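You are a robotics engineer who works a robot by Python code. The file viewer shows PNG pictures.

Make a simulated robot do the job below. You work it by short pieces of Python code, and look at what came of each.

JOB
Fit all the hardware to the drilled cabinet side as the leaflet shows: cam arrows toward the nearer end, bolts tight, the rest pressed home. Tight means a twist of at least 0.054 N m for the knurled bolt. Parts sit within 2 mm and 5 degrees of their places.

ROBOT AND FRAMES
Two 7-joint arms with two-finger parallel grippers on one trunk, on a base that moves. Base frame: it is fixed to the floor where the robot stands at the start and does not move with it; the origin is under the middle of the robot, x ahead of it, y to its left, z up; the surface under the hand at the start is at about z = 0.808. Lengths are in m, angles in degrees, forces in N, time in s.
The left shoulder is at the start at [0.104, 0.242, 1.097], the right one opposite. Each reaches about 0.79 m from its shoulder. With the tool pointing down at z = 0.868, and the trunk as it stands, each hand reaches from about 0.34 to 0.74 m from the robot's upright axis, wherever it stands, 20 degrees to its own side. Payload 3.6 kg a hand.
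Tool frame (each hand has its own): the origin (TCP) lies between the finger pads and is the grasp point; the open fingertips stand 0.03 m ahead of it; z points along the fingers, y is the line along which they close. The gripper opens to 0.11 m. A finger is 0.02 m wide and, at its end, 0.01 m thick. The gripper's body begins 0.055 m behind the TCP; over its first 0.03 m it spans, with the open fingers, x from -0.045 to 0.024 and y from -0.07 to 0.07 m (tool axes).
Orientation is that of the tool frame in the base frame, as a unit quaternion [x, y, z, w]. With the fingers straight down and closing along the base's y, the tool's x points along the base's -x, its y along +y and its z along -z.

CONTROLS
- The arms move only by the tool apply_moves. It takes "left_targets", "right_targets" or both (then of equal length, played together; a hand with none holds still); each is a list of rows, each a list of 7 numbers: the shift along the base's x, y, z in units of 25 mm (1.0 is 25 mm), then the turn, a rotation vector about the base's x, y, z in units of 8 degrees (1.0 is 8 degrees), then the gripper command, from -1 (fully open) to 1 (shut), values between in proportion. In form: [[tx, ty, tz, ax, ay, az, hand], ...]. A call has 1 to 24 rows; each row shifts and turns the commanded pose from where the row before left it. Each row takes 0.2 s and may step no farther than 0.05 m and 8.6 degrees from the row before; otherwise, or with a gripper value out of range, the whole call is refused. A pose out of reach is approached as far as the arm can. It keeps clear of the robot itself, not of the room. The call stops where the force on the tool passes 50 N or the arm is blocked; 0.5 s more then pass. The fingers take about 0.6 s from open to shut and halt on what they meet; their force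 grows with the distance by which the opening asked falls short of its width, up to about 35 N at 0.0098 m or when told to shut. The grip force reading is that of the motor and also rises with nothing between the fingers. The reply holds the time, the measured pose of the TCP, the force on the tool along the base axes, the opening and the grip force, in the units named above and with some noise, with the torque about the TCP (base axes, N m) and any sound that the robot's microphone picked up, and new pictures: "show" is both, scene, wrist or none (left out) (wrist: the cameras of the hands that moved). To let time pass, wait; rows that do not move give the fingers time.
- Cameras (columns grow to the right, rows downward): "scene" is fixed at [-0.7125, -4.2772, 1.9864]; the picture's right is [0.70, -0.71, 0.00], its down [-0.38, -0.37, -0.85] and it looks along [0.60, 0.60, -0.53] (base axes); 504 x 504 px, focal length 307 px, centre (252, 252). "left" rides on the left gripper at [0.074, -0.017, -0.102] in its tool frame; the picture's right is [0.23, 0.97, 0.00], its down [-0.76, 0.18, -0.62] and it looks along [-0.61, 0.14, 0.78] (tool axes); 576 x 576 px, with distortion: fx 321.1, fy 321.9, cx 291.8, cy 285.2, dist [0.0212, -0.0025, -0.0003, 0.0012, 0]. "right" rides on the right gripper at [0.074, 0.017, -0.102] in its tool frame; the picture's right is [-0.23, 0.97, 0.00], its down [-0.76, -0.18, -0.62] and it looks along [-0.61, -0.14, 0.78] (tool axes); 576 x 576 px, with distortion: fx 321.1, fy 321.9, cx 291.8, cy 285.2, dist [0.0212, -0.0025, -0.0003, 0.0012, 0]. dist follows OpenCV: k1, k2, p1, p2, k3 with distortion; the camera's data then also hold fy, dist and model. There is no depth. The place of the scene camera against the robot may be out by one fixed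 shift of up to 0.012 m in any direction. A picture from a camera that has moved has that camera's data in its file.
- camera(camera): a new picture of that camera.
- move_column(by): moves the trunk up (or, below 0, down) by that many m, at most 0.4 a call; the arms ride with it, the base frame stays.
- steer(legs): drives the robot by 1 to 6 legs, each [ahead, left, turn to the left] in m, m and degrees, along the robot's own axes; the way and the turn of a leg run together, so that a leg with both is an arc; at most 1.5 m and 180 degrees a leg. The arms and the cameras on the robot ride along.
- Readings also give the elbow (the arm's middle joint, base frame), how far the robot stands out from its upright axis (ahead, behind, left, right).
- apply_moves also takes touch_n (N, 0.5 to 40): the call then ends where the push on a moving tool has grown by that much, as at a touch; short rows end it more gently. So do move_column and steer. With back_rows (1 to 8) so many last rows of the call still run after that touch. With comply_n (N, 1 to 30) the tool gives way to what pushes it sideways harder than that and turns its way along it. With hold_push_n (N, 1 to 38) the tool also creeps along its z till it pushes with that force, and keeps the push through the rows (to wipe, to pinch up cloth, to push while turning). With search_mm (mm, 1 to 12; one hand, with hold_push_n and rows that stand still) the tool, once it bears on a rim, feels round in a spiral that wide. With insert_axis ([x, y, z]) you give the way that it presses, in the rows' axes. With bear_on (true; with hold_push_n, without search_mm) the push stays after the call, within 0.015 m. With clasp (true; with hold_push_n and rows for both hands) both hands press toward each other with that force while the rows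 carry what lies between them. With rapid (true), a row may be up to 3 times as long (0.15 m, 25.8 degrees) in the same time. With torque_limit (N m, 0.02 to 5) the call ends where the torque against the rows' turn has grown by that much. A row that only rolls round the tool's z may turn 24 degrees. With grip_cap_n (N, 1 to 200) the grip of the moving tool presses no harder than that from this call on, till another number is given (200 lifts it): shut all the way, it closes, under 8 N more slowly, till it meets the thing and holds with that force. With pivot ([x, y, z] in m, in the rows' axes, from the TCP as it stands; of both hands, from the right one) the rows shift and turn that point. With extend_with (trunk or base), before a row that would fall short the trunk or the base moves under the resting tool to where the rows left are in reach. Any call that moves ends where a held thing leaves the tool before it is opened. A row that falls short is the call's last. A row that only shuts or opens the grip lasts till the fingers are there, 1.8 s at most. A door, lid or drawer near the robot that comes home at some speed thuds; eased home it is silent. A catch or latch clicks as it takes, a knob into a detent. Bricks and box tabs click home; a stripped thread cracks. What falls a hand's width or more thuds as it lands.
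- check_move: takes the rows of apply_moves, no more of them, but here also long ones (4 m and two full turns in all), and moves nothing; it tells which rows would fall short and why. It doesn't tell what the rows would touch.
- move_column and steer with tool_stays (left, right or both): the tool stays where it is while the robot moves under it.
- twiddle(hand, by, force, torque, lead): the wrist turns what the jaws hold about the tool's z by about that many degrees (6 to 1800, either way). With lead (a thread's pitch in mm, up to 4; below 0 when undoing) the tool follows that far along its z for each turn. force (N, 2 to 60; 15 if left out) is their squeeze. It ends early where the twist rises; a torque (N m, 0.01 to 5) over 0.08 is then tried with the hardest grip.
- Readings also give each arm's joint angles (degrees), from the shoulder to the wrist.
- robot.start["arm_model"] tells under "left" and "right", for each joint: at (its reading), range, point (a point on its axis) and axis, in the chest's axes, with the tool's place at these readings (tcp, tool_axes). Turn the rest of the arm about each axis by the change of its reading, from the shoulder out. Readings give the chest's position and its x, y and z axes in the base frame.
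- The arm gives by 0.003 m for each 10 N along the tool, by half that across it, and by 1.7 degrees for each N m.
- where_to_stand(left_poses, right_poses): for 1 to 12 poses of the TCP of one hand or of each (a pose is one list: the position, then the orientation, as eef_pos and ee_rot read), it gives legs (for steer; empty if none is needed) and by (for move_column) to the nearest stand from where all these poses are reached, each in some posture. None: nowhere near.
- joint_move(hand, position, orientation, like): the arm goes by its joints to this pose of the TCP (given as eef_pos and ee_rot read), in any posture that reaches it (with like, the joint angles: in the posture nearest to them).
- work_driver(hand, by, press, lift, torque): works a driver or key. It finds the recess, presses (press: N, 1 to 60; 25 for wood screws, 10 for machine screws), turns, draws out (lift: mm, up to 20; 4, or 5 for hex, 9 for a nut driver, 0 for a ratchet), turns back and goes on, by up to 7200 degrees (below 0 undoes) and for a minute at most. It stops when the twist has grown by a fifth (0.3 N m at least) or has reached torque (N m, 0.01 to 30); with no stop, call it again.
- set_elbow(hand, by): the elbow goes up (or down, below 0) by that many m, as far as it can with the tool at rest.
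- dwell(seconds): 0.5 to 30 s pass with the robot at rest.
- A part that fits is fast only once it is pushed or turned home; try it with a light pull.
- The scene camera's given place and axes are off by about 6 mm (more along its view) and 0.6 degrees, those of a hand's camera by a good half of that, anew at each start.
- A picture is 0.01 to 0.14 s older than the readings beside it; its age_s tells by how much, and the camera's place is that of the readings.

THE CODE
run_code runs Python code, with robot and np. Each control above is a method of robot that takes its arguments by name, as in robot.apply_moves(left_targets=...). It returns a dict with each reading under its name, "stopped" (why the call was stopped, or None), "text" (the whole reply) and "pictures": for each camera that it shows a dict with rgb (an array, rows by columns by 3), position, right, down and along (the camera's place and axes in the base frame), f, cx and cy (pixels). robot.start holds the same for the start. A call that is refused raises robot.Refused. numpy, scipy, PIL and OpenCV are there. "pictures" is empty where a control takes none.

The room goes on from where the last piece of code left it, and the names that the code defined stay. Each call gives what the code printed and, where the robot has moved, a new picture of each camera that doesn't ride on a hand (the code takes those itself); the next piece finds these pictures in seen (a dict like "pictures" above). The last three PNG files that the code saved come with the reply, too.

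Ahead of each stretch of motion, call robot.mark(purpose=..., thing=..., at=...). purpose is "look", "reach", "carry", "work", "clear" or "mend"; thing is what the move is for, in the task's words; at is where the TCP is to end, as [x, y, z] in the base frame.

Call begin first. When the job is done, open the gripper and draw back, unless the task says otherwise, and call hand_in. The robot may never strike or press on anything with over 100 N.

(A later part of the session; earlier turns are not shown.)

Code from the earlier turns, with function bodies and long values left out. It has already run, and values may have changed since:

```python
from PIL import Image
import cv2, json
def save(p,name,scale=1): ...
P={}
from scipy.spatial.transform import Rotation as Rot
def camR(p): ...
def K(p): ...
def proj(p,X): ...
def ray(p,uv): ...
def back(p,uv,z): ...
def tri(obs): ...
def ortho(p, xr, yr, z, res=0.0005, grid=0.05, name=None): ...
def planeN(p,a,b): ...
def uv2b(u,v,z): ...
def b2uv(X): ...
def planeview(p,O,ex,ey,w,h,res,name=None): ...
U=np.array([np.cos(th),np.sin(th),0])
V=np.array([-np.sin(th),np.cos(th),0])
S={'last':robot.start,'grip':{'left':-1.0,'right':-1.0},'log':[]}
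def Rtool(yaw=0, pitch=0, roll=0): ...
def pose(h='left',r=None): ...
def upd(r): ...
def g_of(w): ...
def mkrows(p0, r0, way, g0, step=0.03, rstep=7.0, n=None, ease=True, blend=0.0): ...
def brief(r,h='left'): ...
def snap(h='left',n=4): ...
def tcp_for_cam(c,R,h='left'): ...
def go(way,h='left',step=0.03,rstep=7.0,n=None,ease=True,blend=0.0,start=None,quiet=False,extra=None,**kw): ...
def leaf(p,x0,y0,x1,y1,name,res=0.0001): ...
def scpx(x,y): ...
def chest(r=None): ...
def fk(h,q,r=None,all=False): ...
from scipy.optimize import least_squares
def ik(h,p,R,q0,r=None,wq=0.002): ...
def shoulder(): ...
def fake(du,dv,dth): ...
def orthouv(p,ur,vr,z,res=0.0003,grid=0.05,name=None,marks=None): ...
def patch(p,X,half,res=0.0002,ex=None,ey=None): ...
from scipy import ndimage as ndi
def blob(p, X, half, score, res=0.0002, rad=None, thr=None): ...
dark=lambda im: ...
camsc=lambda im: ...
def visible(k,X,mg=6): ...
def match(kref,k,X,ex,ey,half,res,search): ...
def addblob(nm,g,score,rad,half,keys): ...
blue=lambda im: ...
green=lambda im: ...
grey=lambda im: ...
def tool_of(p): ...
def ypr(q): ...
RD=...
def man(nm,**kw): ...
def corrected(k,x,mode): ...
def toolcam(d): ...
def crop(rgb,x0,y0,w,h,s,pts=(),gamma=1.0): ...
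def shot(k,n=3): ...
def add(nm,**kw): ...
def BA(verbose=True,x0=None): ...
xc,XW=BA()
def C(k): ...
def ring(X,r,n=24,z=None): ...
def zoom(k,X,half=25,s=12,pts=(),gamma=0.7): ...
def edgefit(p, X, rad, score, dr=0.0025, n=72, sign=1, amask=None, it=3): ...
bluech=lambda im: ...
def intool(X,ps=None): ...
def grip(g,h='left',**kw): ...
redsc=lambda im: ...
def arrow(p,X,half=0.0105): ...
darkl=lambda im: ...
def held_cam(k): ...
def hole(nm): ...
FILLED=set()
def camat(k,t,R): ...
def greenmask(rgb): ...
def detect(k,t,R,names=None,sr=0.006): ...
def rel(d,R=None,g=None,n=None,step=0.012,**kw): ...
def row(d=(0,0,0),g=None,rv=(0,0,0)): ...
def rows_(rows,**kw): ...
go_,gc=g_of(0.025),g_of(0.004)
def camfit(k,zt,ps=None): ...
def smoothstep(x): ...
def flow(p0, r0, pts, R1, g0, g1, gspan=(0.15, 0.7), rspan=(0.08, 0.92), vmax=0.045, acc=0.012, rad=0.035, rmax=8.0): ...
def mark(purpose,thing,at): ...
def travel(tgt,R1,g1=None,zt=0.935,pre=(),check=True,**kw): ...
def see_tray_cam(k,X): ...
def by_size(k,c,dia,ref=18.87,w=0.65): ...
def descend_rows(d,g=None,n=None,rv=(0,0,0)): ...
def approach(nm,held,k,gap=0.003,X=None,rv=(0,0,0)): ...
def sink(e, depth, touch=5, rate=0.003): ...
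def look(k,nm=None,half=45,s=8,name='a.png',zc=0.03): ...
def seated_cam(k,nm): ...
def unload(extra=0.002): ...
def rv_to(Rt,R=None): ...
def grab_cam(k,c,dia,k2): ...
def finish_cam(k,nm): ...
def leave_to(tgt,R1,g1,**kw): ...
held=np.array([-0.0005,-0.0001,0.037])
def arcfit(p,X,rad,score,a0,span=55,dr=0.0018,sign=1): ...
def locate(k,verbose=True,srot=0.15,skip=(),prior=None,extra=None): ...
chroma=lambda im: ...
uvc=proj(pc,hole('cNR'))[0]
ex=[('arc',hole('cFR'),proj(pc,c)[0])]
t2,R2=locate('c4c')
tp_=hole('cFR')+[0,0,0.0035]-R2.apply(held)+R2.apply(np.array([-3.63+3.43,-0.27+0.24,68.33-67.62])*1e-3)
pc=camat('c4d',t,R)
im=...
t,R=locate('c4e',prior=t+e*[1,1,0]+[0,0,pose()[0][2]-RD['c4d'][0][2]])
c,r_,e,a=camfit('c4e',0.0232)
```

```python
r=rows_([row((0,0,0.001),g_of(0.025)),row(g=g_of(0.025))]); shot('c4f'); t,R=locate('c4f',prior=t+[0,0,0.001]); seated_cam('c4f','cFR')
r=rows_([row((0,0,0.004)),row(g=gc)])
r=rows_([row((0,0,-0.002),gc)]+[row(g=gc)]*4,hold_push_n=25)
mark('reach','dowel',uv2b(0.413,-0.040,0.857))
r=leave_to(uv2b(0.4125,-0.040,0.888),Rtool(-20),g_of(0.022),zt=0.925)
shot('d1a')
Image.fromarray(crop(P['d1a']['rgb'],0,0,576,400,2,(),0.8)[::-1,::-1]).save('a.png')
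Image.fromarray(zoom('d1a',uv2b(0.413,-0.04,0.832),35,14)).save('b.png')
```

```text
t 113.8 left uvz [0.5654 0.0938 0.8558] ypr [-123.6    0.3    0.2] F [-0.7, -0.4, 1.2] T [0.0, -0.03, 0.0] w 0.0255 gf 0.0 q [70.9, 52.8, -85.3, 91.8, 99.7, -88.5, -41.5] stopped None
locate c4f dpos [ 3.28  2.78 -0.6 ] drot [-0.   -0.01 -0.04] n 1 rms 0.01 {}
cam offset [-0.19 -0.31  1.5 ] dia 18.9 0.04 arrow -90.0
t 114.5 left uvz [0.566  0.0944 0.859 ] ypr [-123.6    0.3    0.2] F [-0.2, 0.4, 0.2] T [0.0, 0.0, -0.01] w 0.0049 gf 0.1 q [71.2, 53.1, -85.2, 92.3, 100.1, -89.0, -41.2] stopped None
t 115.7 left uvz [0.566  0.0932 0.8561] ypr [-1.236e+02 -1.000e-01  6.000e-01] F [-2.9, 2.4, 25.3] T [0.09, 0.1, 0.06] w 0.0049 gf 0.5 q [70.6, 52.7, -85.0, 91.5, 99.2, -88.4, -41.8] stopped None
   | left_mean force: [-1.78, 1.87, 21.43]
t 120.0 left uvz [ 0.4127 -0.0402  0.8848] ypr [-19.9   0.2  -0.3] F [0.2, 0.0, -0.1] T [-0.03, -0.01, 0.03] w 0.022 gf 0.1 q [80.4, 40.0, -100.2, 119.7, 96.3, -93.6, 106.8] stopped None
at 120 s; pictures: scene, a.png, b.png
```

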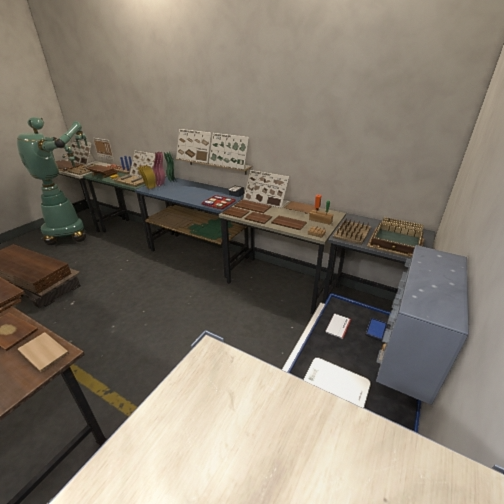

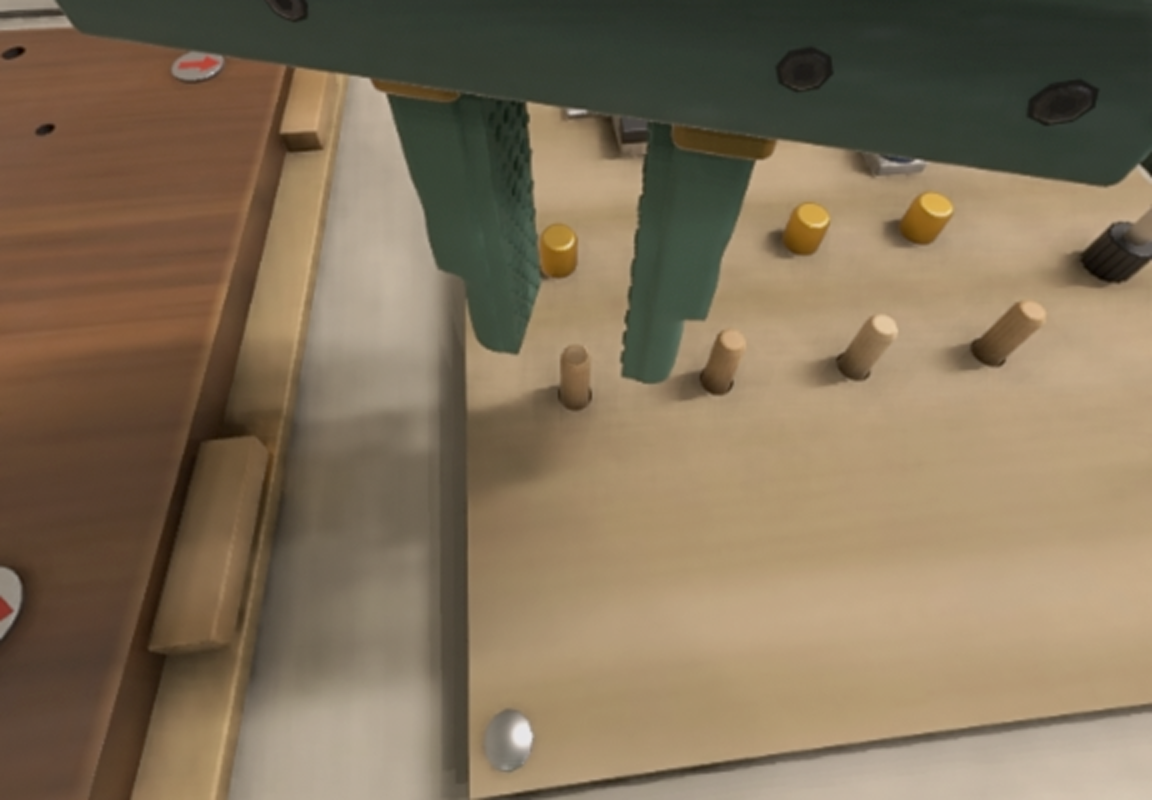

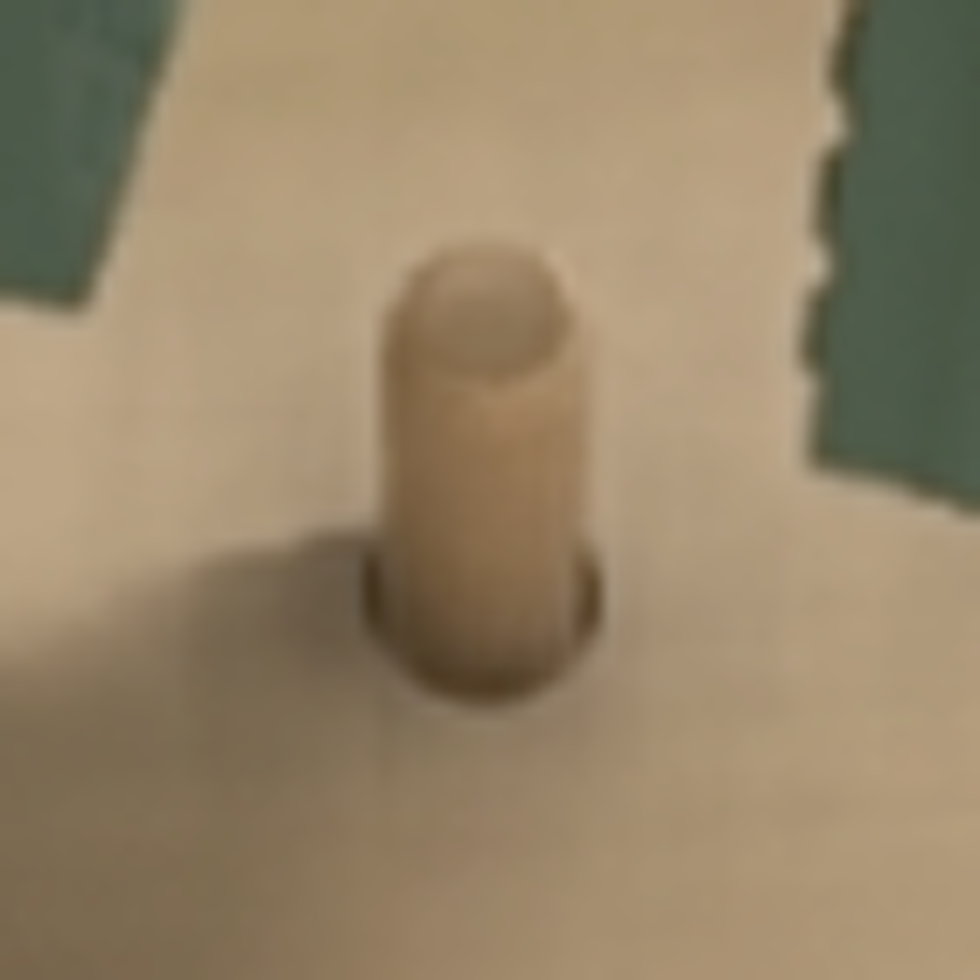

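```python
def gradmag(p,sig=0.6):
    f=np.sqrt(p['rgb'].astype(np.float32)+2); f=cv2.GaussianBlur(f,(0,0),sig); return f
def contour_fit(p,model,x0,scale,rng=(3,2,1.5,1.2),prior=None):
    # model(x) -> list of (n,3) polylines; edges are sought along the image normals
    F=gradmag(p); x=np.array(x0,float)
    for sr in rng:
        polys=model(x); uvs=[proj(p,q) for q in polys]; N=[]
        for uv in uvs:
            tg=np.gradient(uv,axis=0); tg/=np.linalg.norm(tg,axis=1,keepdims=True)+1e-9; N.append(np.c_[tg[:,1],-tg[:,0]])
        uv=np.vstack(uvs); N=np.vstack(N); s=np.arange(-sr-0.6,sr+0.61,0.1)
        pts=(uv[:,None,:]+N[:,None,:]*s[None,:,None]).astype(np.float32)
        pr=cv2.remap(F,pts[...,0],pts[...,1],cv2.INTER_CUBIC); g=np.linalg.norm(ndi.gaussian_filter1d(pr,3,axis=1,order=1),axis=2)[:,6:-6]; ss=s[6:-6]
        g2=g*np.exp(-0.5*(ss/(sr*1.2))**2); j=g2.argmax(1); w=g[np.arange(len(j)),j]; w=np.clip(w/np.percentile(w,50),0,1)*((j>0)&(j<len(ss)-1)); E=uv+N*ss[j][:,None]
        def f(y):
            r_=((np.vstack([proj(p,q) for q in model(y*scale)])-E)*N).sum(1)*w
            return np.r_[r_,(y*scale-prior[0])/prior[1]*0.3] if prior is not None else r_
        so=least_squares(f,x/scale,loss='cauchy',f_scale=0.35); x=so.x*scale
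    return x,float(np.median(np.abs(so.fun[:len(E)][w>0.3])))
def circ(X,r,a0=0,a1=360,n=24,ax=None):
    a=np.radians(np.linspace(a0,a1,n,endpoint=(a1-a0)<360)); e1,e2=(U,V) if ax is None else ax
    return np.array(X)+r*(np.cos(a)[:,None]*e1+np.sin(a)[:,None]*e2)
def toward(p,X): d=b2uv(p['position']-np.array(X)); return np.degrees(np.arctan2(d[1],d[0]))
def sides(p,A,B,r,n=10):
    A=np.array(A);B=np.array(B); ax=(B-A)/np.linalg.norm(B-A); w=p['position']-A; w=w-ax*(w@ax); D=np.linalg.norm(w); w/=D; s=np.cross(ax,w); k=r/D
    return [A+(B-A)*np.linspace(0,1,n)[:,None]+r*(w*k+sg*s*np.sqrt(1-k*k)) for sg in(-1,1)]
def overlay(k,p,polys,X,half=30,s=10,gamma=0.7):
    u,v=proj(p,X)[0]; x0=int(np.clip(u-half,0,576-2*half)); y0=int(np.clip(v-half,0,576-2*half))
    im=crop(p['rgb'],x0,y0,2*half,2*half,s,gamma=gamma)
    for q in polys:
        for a,b in proj(p,q): cv2.circle(im,(int(round((a-x0+.5)*s-.5)),int(round((b-y0+.5)*s-.5))),1,(0,255,0),-1)
    return im[::-1,::-1].copy()
ZT=0.821
def dowel_model(p,B,h,rt=0.003,rd=0.004,rh=0.0048,base=True):
    a=toward(p,B); T=B+[0,0,h]
    m=[circ(T,rt,n=16)]+sides(p,B+[0,0,0.004],T-[0,0,0.003],rd)
    if base: m.append(circ(B,rh,a-80,a+80,14))
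    return m
p=C('d1a')
def m4(x): return sum([dowel_model(p,uv2b(x[0],x[1],x[2])-0.04*i*(V*np.cos(x[3])+U*np.sin(x[3])),x[4],x[5],x[6],x[7]) for i in range(4)],[])
b0=back(p,(575.25-575/2,399.25-396/2),ZT)[0]; print(b2uv(b0))
x,e=contour_fit(p,m4,[*b2uv(b0),0,0.021,0.003,0.004,0.0048],np.array([1e-3]*3+[1e-2]+[1e-3]*4),rng=(4,3,2,1.5,1.2)); print(np.round(x*1000,2),e)
Image.fromarray(np.hstack([overlay('d1a',p,m4(x),uv2b(x[0],x[1]-0.04*i,x[2]+0.01),22,8) for i in range(4)])).save('a.png')
xd=x; print(np.round(intool(uv2b(x[0],x[1],x[2]+x[4]))*1000,2))
```

```text
[ 0.4130956  -0.04029292  0.821     ]
[413.88 -40.22 820.68   2.88  22.63   2.87   3.81   4.69] 0.09320202114137344
[-0.97  0.68 41.49]
at 120 s; pictures: a.png
```

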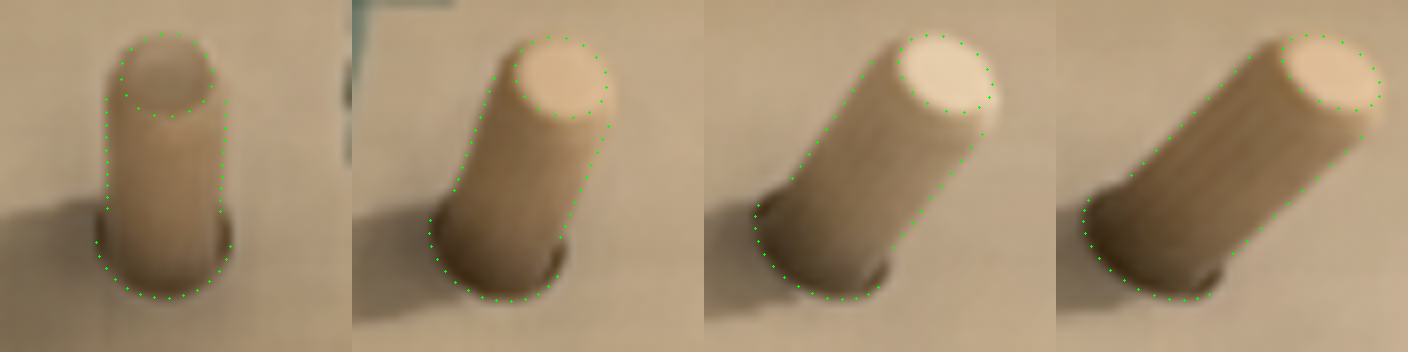

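```python
def grab_at(X,zt,g=1.0,Rt=None,**kw):
    t,R=pose(); Rt=Rt or Rtool(ypr(R)[0]); d=np.array(X)-(t+Rt.apply([0,-0.00015,zt]))
    return rows_(descend_rows(d,rv=rv_to(Rt))+[row(),row(g=g)],**kw)
r=grab_at(uv2b(x[0],x[1],x[2]+x[4]),0.0152)
shot('d1b'); Image.fromarray(zoom('d1b',RD['d1b'][0]+RD['d1b'][1].apply([0,0,0.03]),40,10)).save('a.png')
assert 0.004<r['left_width']<0.009
OFFL=uv2b(0.0003,0.003,0)
mark('carry','dowel',hole('dLN')+[0,0,0.035])
r=travel(hole('dLN')+[0,0,0.070]-OFFL,Rtool(20),zt=0.94); print(r['stands out'])
shot('d1c'); S['k']='d1c'; t,R=locate('d1c'); print('hole in tool',np.round(intool(hole('dLN'),(t,R))*1000,2),list(P['d1c']['det']))
Image.fromarray(zoom('d1c',RD['d1c'][0]+RD['d1c'][1].apply([0,0,0.04]),40,12)).save('b.png')
```

```text
t 121.7 left uvz [ 0.4131 -0.04    0.8609] ypr [-20.   -0.2  -0. ] F [-0.2, -0.9, 0.2] T [0.04, 0.0, 0.0] w 0.0064 gf 35.0 q [77.2, 38.9, -100.9, 116.5, 92.9, -91.7, 104.8] stopped None
   | left_mean force: [0.06, 0.11, 0.12]
t 125.7 left uvz [0.4423 0.5224 0.8956] ypr [20.2  0.2 -0.1] F [0.3, -0.3, 0.2] T [-0.02, 0.01, -0.02] w 0.0064 gf 34.7 q [87.2, 100.8, -109.7, 77.1, 119.4, -72.9, 29.7] stopped None
[0.433, 0.311, 0.753, 0.607]
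locate d1c dpos [-0.78  1.74  0.64] drot [-0.01  0.16  0.09] n 5 rms 0.07 {}
hole in tool [-0.   -0.17 69.04] ['dLN', 'pN1', 'pF1', 'pN2', 'pF2']
at 126 s; pictures: scene, a.png, b.png
```

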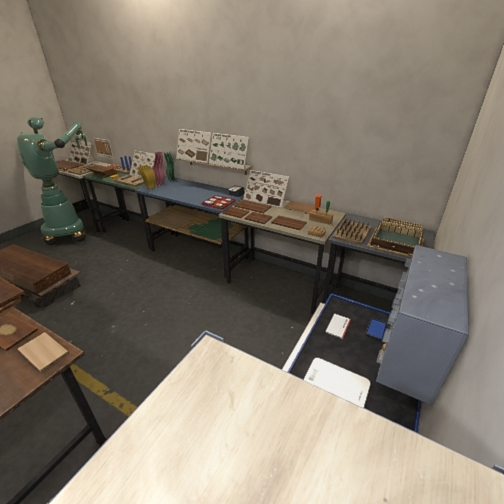

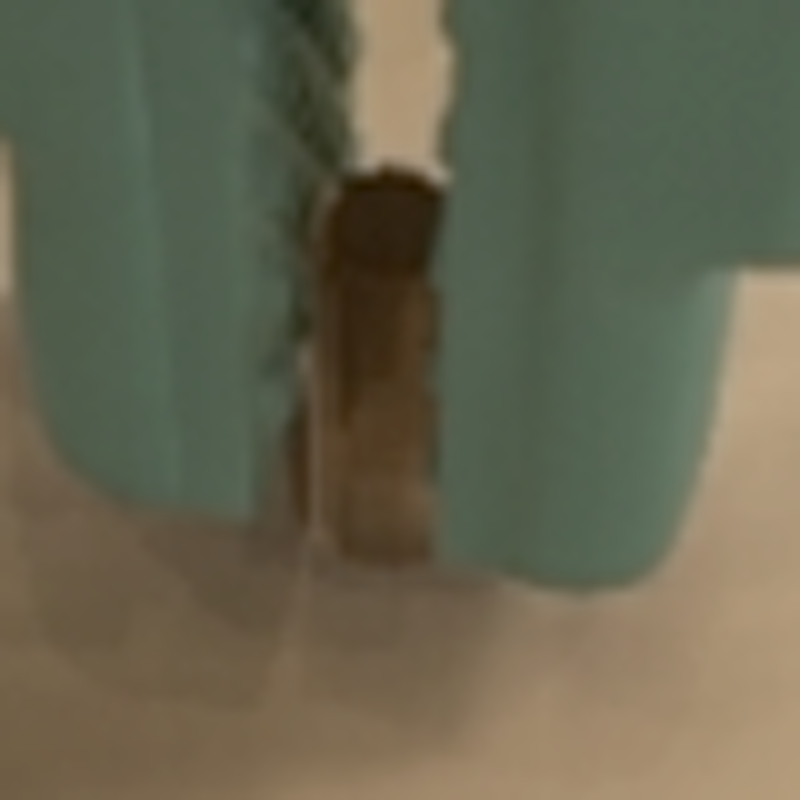

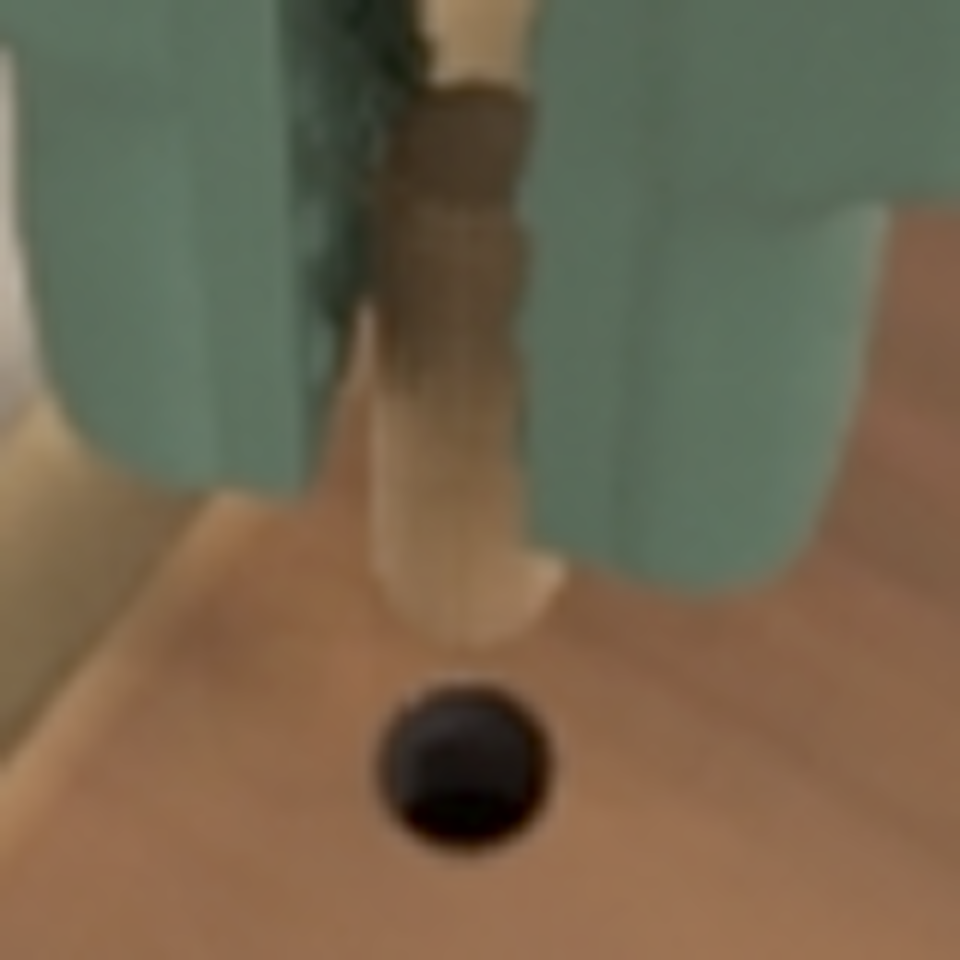

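```python
EX,EY,EZ=np.eye(3)
def tcam(k): p=toolcam(xc); p['rgb']=P[k]['rgb']; return p
def tcirc(X,r,a0=0,a1=360,n=16): return circ(X,r,a0,a1,n,ax=(EX,EY))
def held_dowel_model(p,x,y,z,L,xb=None):
    T=np.array([x,y,z]); B=np.array([x if xb is None else xb,y,z+L])
    sd=sides(p,T+(B-T)*0.45,B-(B-T)*0.08,0.0039,8); sd=[s for s in sd if s[0,1]>0]
    return [tcirc(T,0.00287,130,220,7),tcirc(T,0.00287,-40,50,7),tcirc(B-[0,0,0.001],0.0039,-75,60,14)]+sd
p=tcam('d1c')
f=lambda x:held_dowel_model(p,x[0],x[1],0.0152,x[2])
x,e=contour_fit(p,f,[0,0,0.033],np.array([1e-3]*3),rng=(4,3,2,1.5)); print(np.round(x*1000,2),e)
p2=tcam('d1b'); f2=lambda y:[tcirc([y[0],y[1],0.0152],0.00287,130,220,7),tcirc([y[0],y[1],0.0152],0.00287,-40,50,7),tcirc([y[0],y[1],0.0152+y[2]],0.0047,-40,100,12)]
y,e=contour_fit(p2,f2,[x[0],x[1],0.0226],np.array([1e-3]*3),rng=(2,1.5)); print(np.round(y*1000,2),e)
Image.fromarray(np.hstack([overlay('d1c',p,f(x),[0,0,0.033],35,10),overlay('d1b',p2,f2(y),[0,0,0.033],35,10)])).save('a.png')
```

```text
[ 0.24 -0.16 33.36] 0.1563304629473712
[ 0.29 -0.54 22.9 ] 0.2734923825107438
at 126 s; pictures: a.png
```

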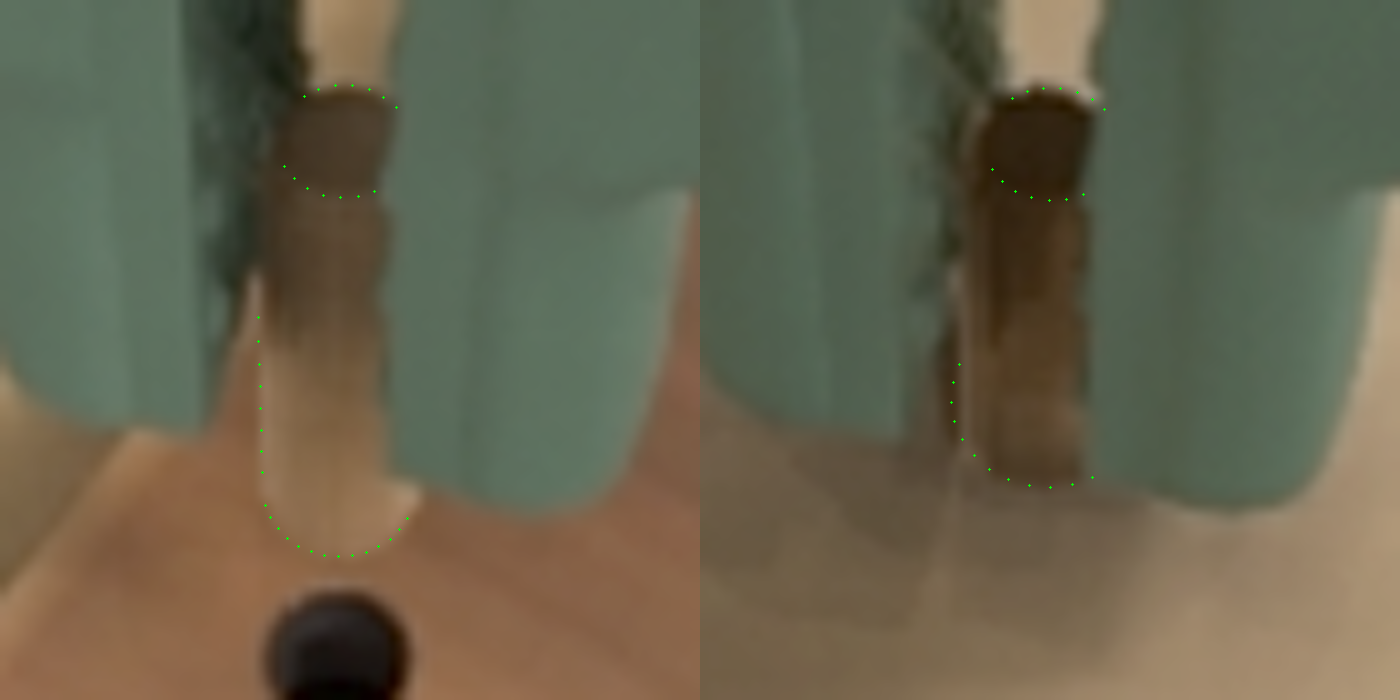

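```python
def approach(nm,held,k,gap=0.003,X=None,rv=(0,0,0)):
    t,R=P[S['k']]['loc']; X=hole(nm) if X is None else X
    R1=Rot.from_rotvec(np.radians(rv))*R
    d=X+[0,0,gap]-(t+R1.apply(held)); r=rows_(descend_rows(d,rv=rv))
    shot(k); S['k']=k; t,R=locate(k,prior=t+d,skip=(nm,)); e=X-(t+R.apply(held)); print('left to go',np.round(b2uv(e)*1000,2)); return e
def look(k,nm=None,half=45,s=8,name='a.png',zc=0.03,skip=()):
    k0=S['k']; shot(k); S['k']=k
    t,R=locate(k,prior=P[k0]['loc'][0]+RD[k][0]-RD[k0][0],skip=(nm,)+tuple(skip))
    if nm: print('hole in tool',np.round(intool(hole(nm),(t,R))*1000,2))
    Image.fromarray(zoom(k,RD[k][0]+RD[k][1].apply([0,0,zc]),half,s)).save(name); return t,R
held=np.array([0.00025,-0.00016,0.0497])
e=approach('dLN',held,'d1d')
mark('work','dowel',hole('dLN')+[0,0,0.038])
r=sink(e,-e[2]+0.014,touch=4,rate=0.002)
t,R=look('d1e','dLN',40,10,zc=0.035)
```

```text
t 126.7 left uvz [0.4422 0.5207 0.879 ] ypr [20.2  0.2 -0.1] F [-0.1, 0.0, -0.2] T [0.0, -0.01, -0.02] w 0.0064 gf 34.4 q [86.0, 99.0, -112.4, 75.4, 120.1, -68.7, 27.6] stopped None
locate d1d dpos [-0.26  3.22  0.51] drot [-0.01  0.31  0.04] n 4 rms 0.04 {}
left to go [-0.07  0.34 -2.61]
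t 128.2 left uvz [0.4423 0.5222 0.8751] ypr [20.2  0.1  0.1] F [-1.1, -0.2, -0.7] T [-0.03, 0.05, 0.01] w 0.0064 gf 35.2 q [85.6, 98.4, -113.0, 74.8, 120.4, -67.8, 26.9] stopped stopped in row 5 (left hand): the force on the tool changed by as much as was asked; the commanded pose now lies on the row's line, as far along as the tool got
   | stopped in row 5 (left hand): the force on the tool changed by as much as was asked; the commanded pose now lies on the row's line, as far along as the tool got
locate d1e dpos [-0.5   2.19  0.68] drot [-0.04  0.18  0.05] n 3 rms 0.04 {}
hole in tool [ 0.28 -0.38 48.58]
at 128 s; pictures: scene, a.png
```

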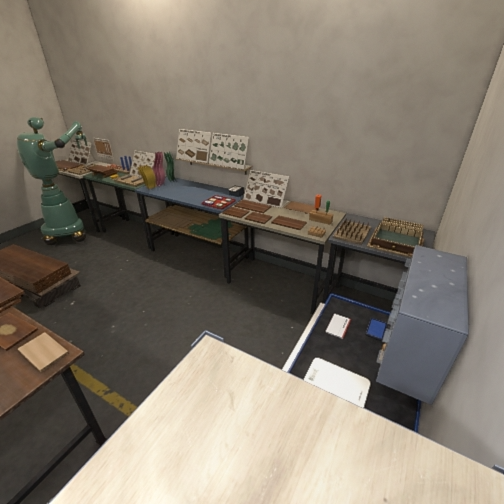

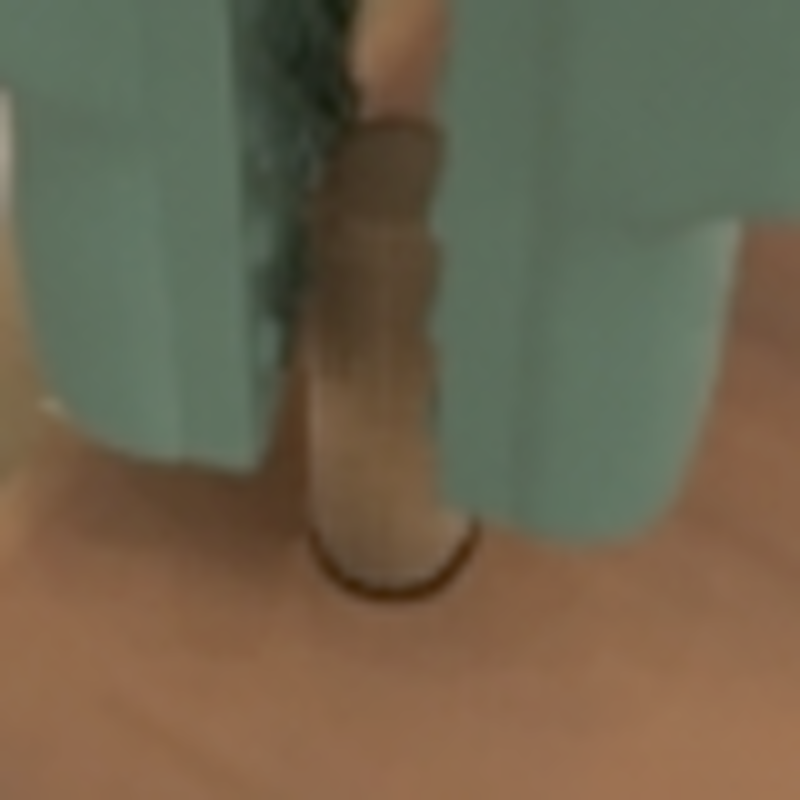

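```python
r=rows_([row()]*6,hold_push_n=15)
t,R=look('d1f','dLN',40,10,zc=0.035)
```

```text
t 129.7 left uvz [0.4408 0.5214 0.8653] ypr [20.2  0.3  0. ] F [-1.0, 0.2, 14.3] T [0.02, 0.07, 0.03] w 0.0064 gf 35.0 q [84.5, 97.0, -114.6, 73.4, 121.3, -64.9, 25.3] stopped None
   | left_mean force: [-1.11, 0.25, 7.66]
locate d1f dpos [0.86 2.87 0.59] drot [ 0.01 -0.02  0.11] n 2 rms 0.01 {}
hole in tool [ 0.26 -0.27 38.69]
at 130 s; pictures: scene, a.png
```

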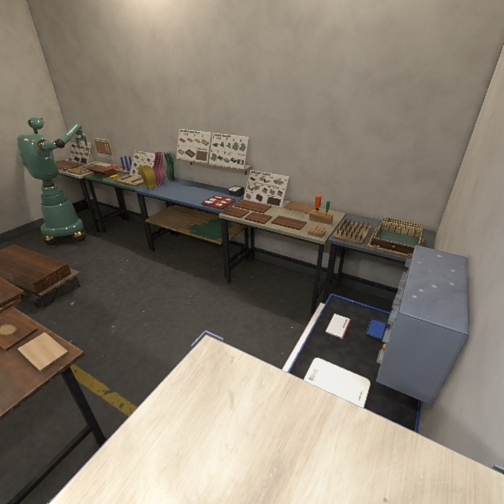

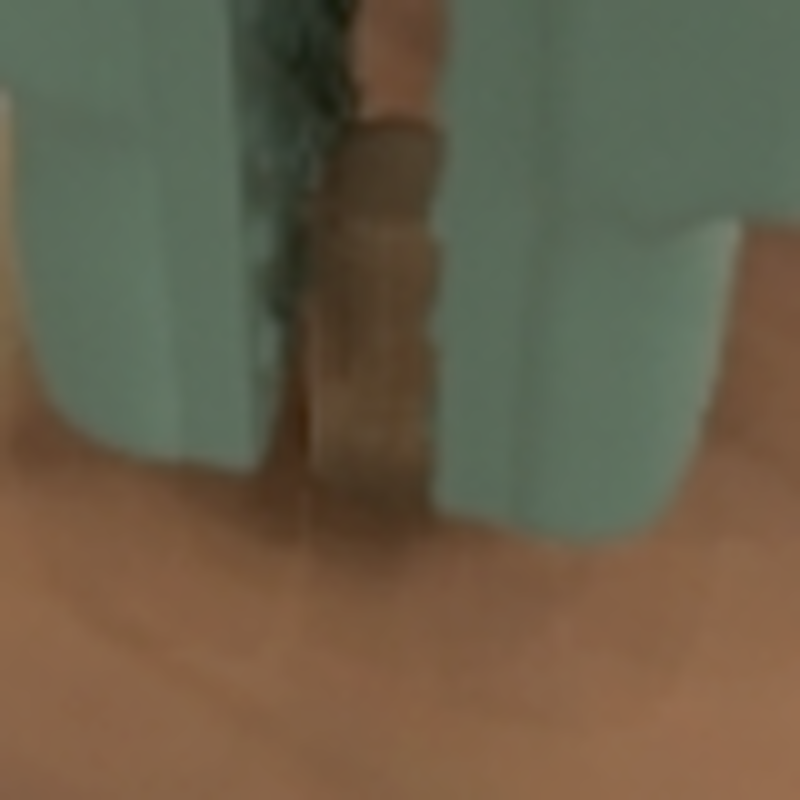

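```python
r=rows_([row()]*6,hold_push_n=30)
t,R=look('d1g','dLN',40,10,zc=0.035)
F=r['left_force'][2]
r=rows_([row((0,0,(F+2)*0.00035/2))]*2+[row()]*3)
t,R=look('d1h','dLN',40,10,zc=0.035,name='b.png')
```

```text
t 131.1 left uvz [0.4416 0.5225 0.8573] ypr [20.4  0.4  0.1] F [-1.6, 0.3, 21.2] T [-0.05, 0.06, -0.02] w 0.0064 gf 35.1 q [83.7, 95.8, -115.9, 72.1, 122.3, -62.6, 23.8] stopped None
   | left_mean force: [-1.72, 0.92, 21.23]
locate d1g dpos [0.63 1.85 1.25] drot [-0.06  0.01  0.05] n 2 rms 0.02 {}
hole in tool [ 0.88 -0.15 31.35]
t 132.4 left uvz [0.4428 0.5211 0.8568] ypr [20.2  0.2 -0.1] F [0.7, 1.5, 1.5] T [0.01, -0.02, -0.03] w 0.0065 gf 35.1 q [83.5, 96.3, -115.2, 73.1, 121.7, -63.1, 24.4] stopped None
   | left_mean force: [0.05, 0.86, 1.26]
locate d1h dpos [-0.78  2.8   1.24] drot [ 0.01  0.01 -0.09] n 2 rms 0.01 {}
hole in tool [ 0.43  0.21 30.84]
at 132 s; pictures: scene, a.png, b.png
```

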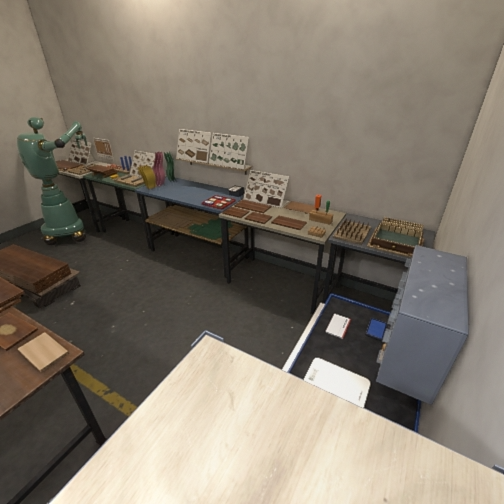

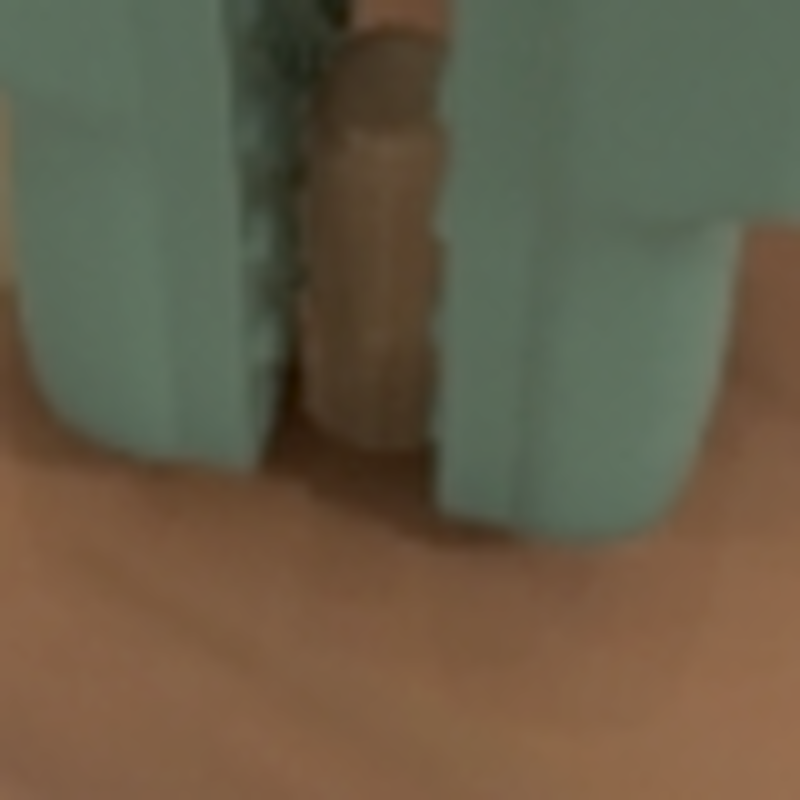

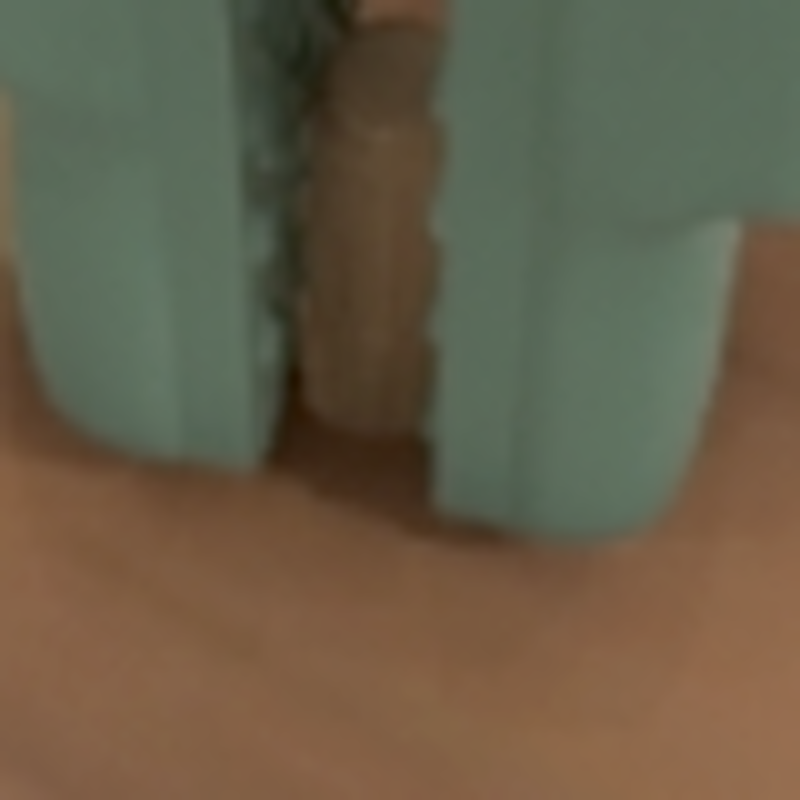

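```python
def dowel_h(k,nm,h0=0.023,show=None):
    t,R=P[k]['loc']; p=camat(k,t,R); B=hole(nm); a=toward(p,B)
    f=lambda x:[circ(B+[0,0,x[0]],0.00287,a+135,a+215,8),circ(B+[0,0,x[0]],0.00287,a-40,a+40,8)]
    x,e=contour_fit(p,f,[h0],np.array([1e-3]),rng=(3,2,1.5)); print(k,'dowel height',round(x[0]*1000,2),round(e,2))
    return overlay(k,p,f(x)+[circ(B,0.004)],B+[0,0,0.011],25,10)
ims=[dowel_h(k,'dLN') for k in ['d1f','d1g','d1h']]
r=rows_([row((0,0,0.0016))]+[row()]*3)
t,R=look('d1i','dLN',40,10,zc=0.035,name='b.png'); ims.append(dowel_h('d1i','dLN'))
Image.fromarray(np.hstack(ims)).save('a.png')
```

```text
d1f dowel height 23.55 0.1
d1g dowel height 23.92 0.21
d1h dowel height 23.46 0.32
t 133.2 left uvz [0.4411 0.5208 0.8589] ypr [20.2  0.2 -0.1] F [0.1, 0.1, -0.3] T [-0.01, -0.04, 0.0] w 0.0065 gf 35.0 q [83.6, 96.3, -115.1, 73.0, 121.7, -63.4, 24.5] stopped None
   | left_mean force: [-0.03, -0.43, -0.33]
locate d1i dpos [0.61 3.28 0.27] drot [ 0.08 -0.02  0.01] n 2 rms 0.04 {}
hole in tool [ 2.500e-01 -1.000e-02  3.197e+01]
d1i dowel height 24.31 0.21
at 133 s; pictures: scene, b.png, a.png
```

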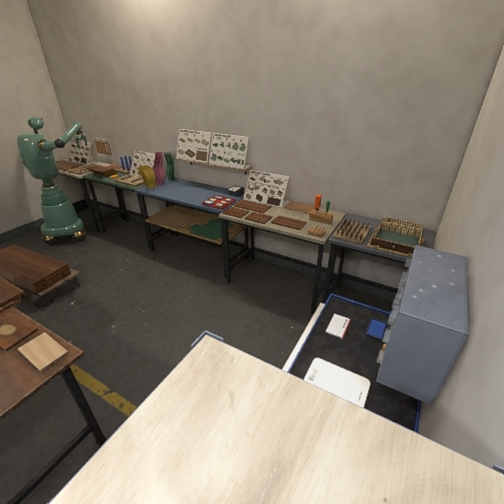

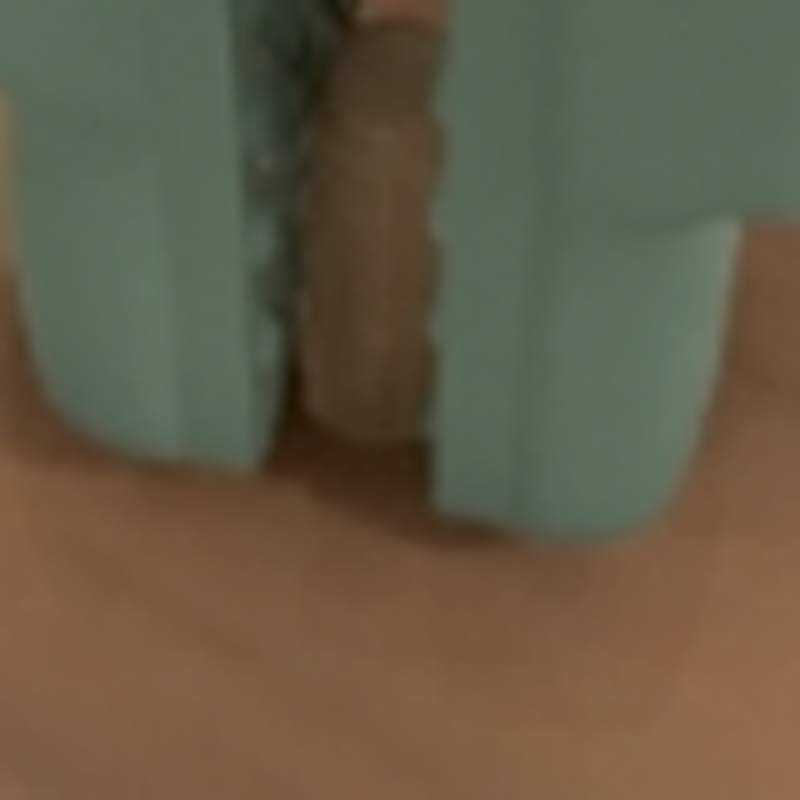

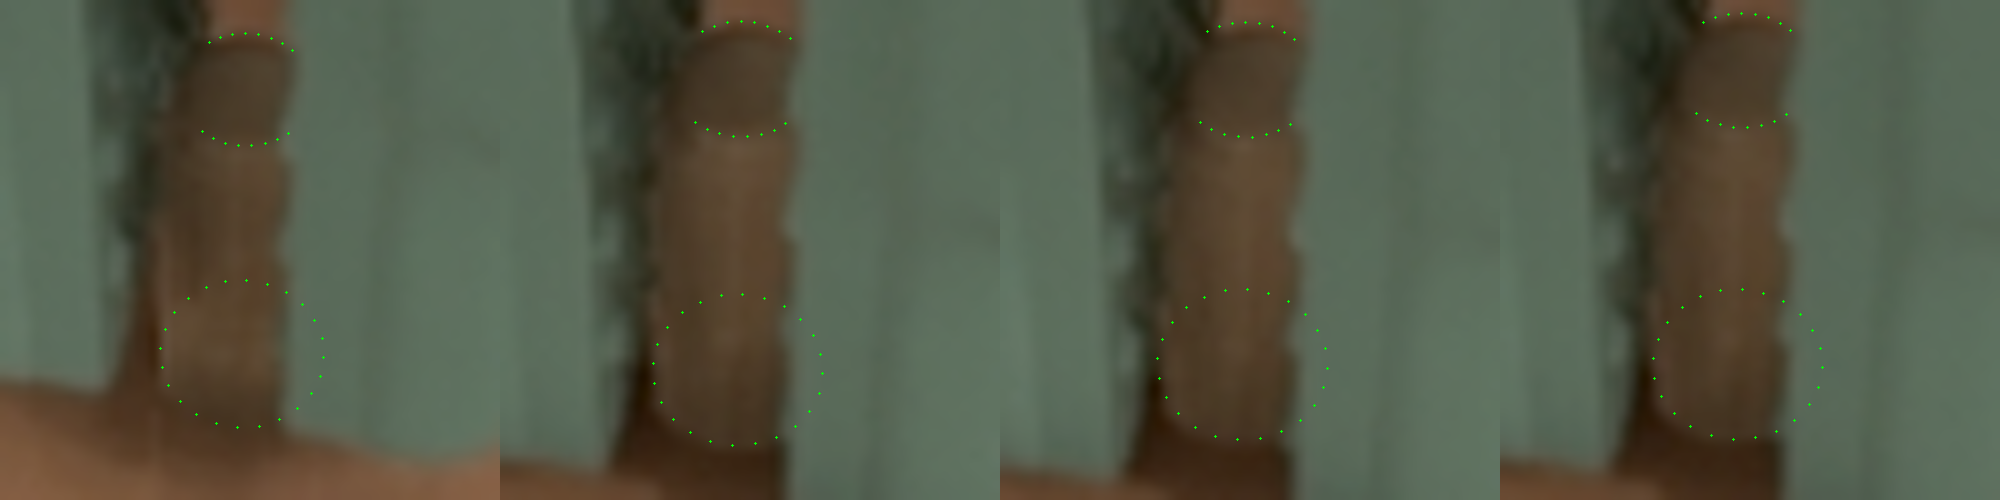

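```python
r=rows_([row((0,0,0.0007))]*3+[row()]*3,touch_n=2.5)
t,R=look('d1j','dLN',40,10,zc=0.035,name='b.png'); im=dowel_h('d1j','dLN',0.025); Image.fromarray(im).save('a.png')
```

```text
t 134.6 left uvz [0.4422 0.5227 0.8608] ypr [20.2  0.2 -0.1] F [0.6, -0.6, -0.8] T [-0.04, 0.02, 0.01] w 0.0065 gf 35.2 q [83.7, 96.6, -114.7, 73.1, 121.7, -63.9, 24.6] stopped None
   | left_mean force: [0.24, -0.16, -0.09]
locate d1j dpos [-0.13  1.95  0.41] drot [-0.02  0.01 -0.07] n 2 rms 0.01 {}
hole in tool [ 0.76 -0.47 34.01]
d1j dowel height 27.06 0.21
at 135 s; pictures: scene, b.png, a.png
```

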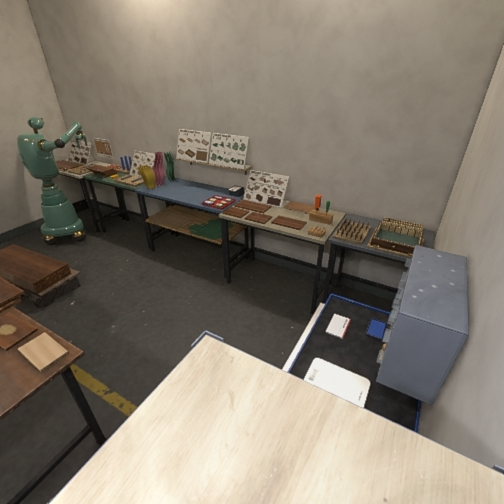

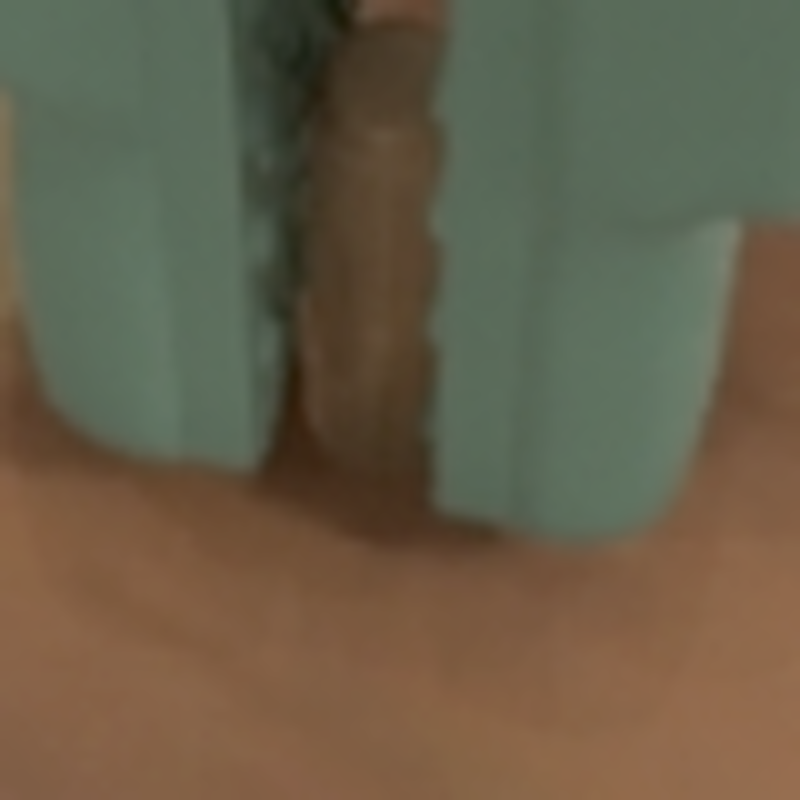

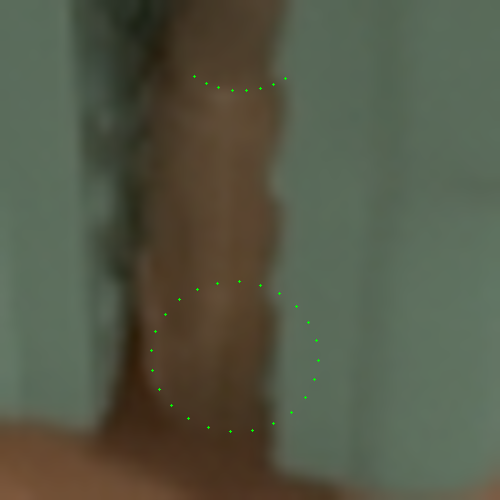

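```python
mark('work','dowel',hole('dLN')+[0,0,0.050])
gop=g_of(0.016)
r=rows_([row((0,0,-0.003)),row(),row(g=gop)])
t,R=look('d1k','dLN',40,10,zc=0.035,name='b.png'); im1=dowel_h('d1k','dLN')
d=hole('dLN')-(t+R.apply([0,-0.00015,0.0535]))
r=rows_(descend_rows(d)+[row(g=g_of(0.0))])
r=rows_([row((0,0,-0.002))]+[row()]*4,hold_push_n=8)
t,R=look('d1l','dLN',40,10,zc=0.035,name='b.png')
r=rows_([row()]*8,hold_push_n=38)
t,R=look('d1m','dLN',40,10,zc=0.035,name='c.png')
Image.fromarray(im1).save('a.png')
```

```text
t 135.5 left uvz [0.4419 0.5211 0.8573] ypr [20.1  0.2 -0.1] F [0.6, -0.2, -0.8] T [0.03, 0.03, 0.0] w 0.0156 gf 0.1 q [83.3, 96.1, -115.1, 72.7, 122.0, -63.2, 24.2] stopped None
   | left_mean force: [0.12, -0.19, 0.03]
locate d1k dpos [0.   3.33 0.54] drot [-0.01  0.    0.04] n 2 rms 0.02 {}
hole in tool [ 0.58 -0.3  30.64]
d1k dowel height 22.7 0.35
t 137.5 left uvz [0.4415 0.5203 0.88  ] ypr [20.1  0.2 -0.1] F [0.2, 1.0, 0.2] T [0.02, 0.02, 0.03] w 0.0002 gf 27.0 q [84.1, 99.0, -110.6, 75.6, 120.2, -68.7, 27.6] stopped None
t 138.6 left uvz [0.4421 0.5216 0.8775] ypr [20.1  0.2 -0.1] F [0.3, 0.1, 8.7] T [0.01, 0.03, 0.04] w 0.0002 gf 27.9 q [83.7, 98.5, -111.2, 75.1, 120.5, -67.5, 26.9] stopped None
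   | left_mean force: [-0.11, 0.23, 7.87]
locate d1l dpos [-0.11  2.13 -0.18] drot [0.03 0.16 0.05] n 5 rms 0.07 {}
hole in tool [ 0.29  0.31 50.12]
t 140.4 left uvz [0.4419 0.5215 0.8772] ypr [20.4  0.8  0.2] F [-1.7, -0.2, 36.3] T [0.0, 0.05, 0.01] w 0.0002 gf 27.3 q [83.3, 98.0, -111.5, 74.4, 120.7, -66.5, 26.3] stopped None
   | left_mean force: [-1.3, 0.26, 32.61]
locate d1m dpos [-0.06  1.95 -0.31] drot [-0.04  0.2  -0.05] n 5 rms 0.06 {}
hole in tool [ 0.52  0.39 49.69]
at 140 s; pictures: scene, b.png, c.png, a.png
```

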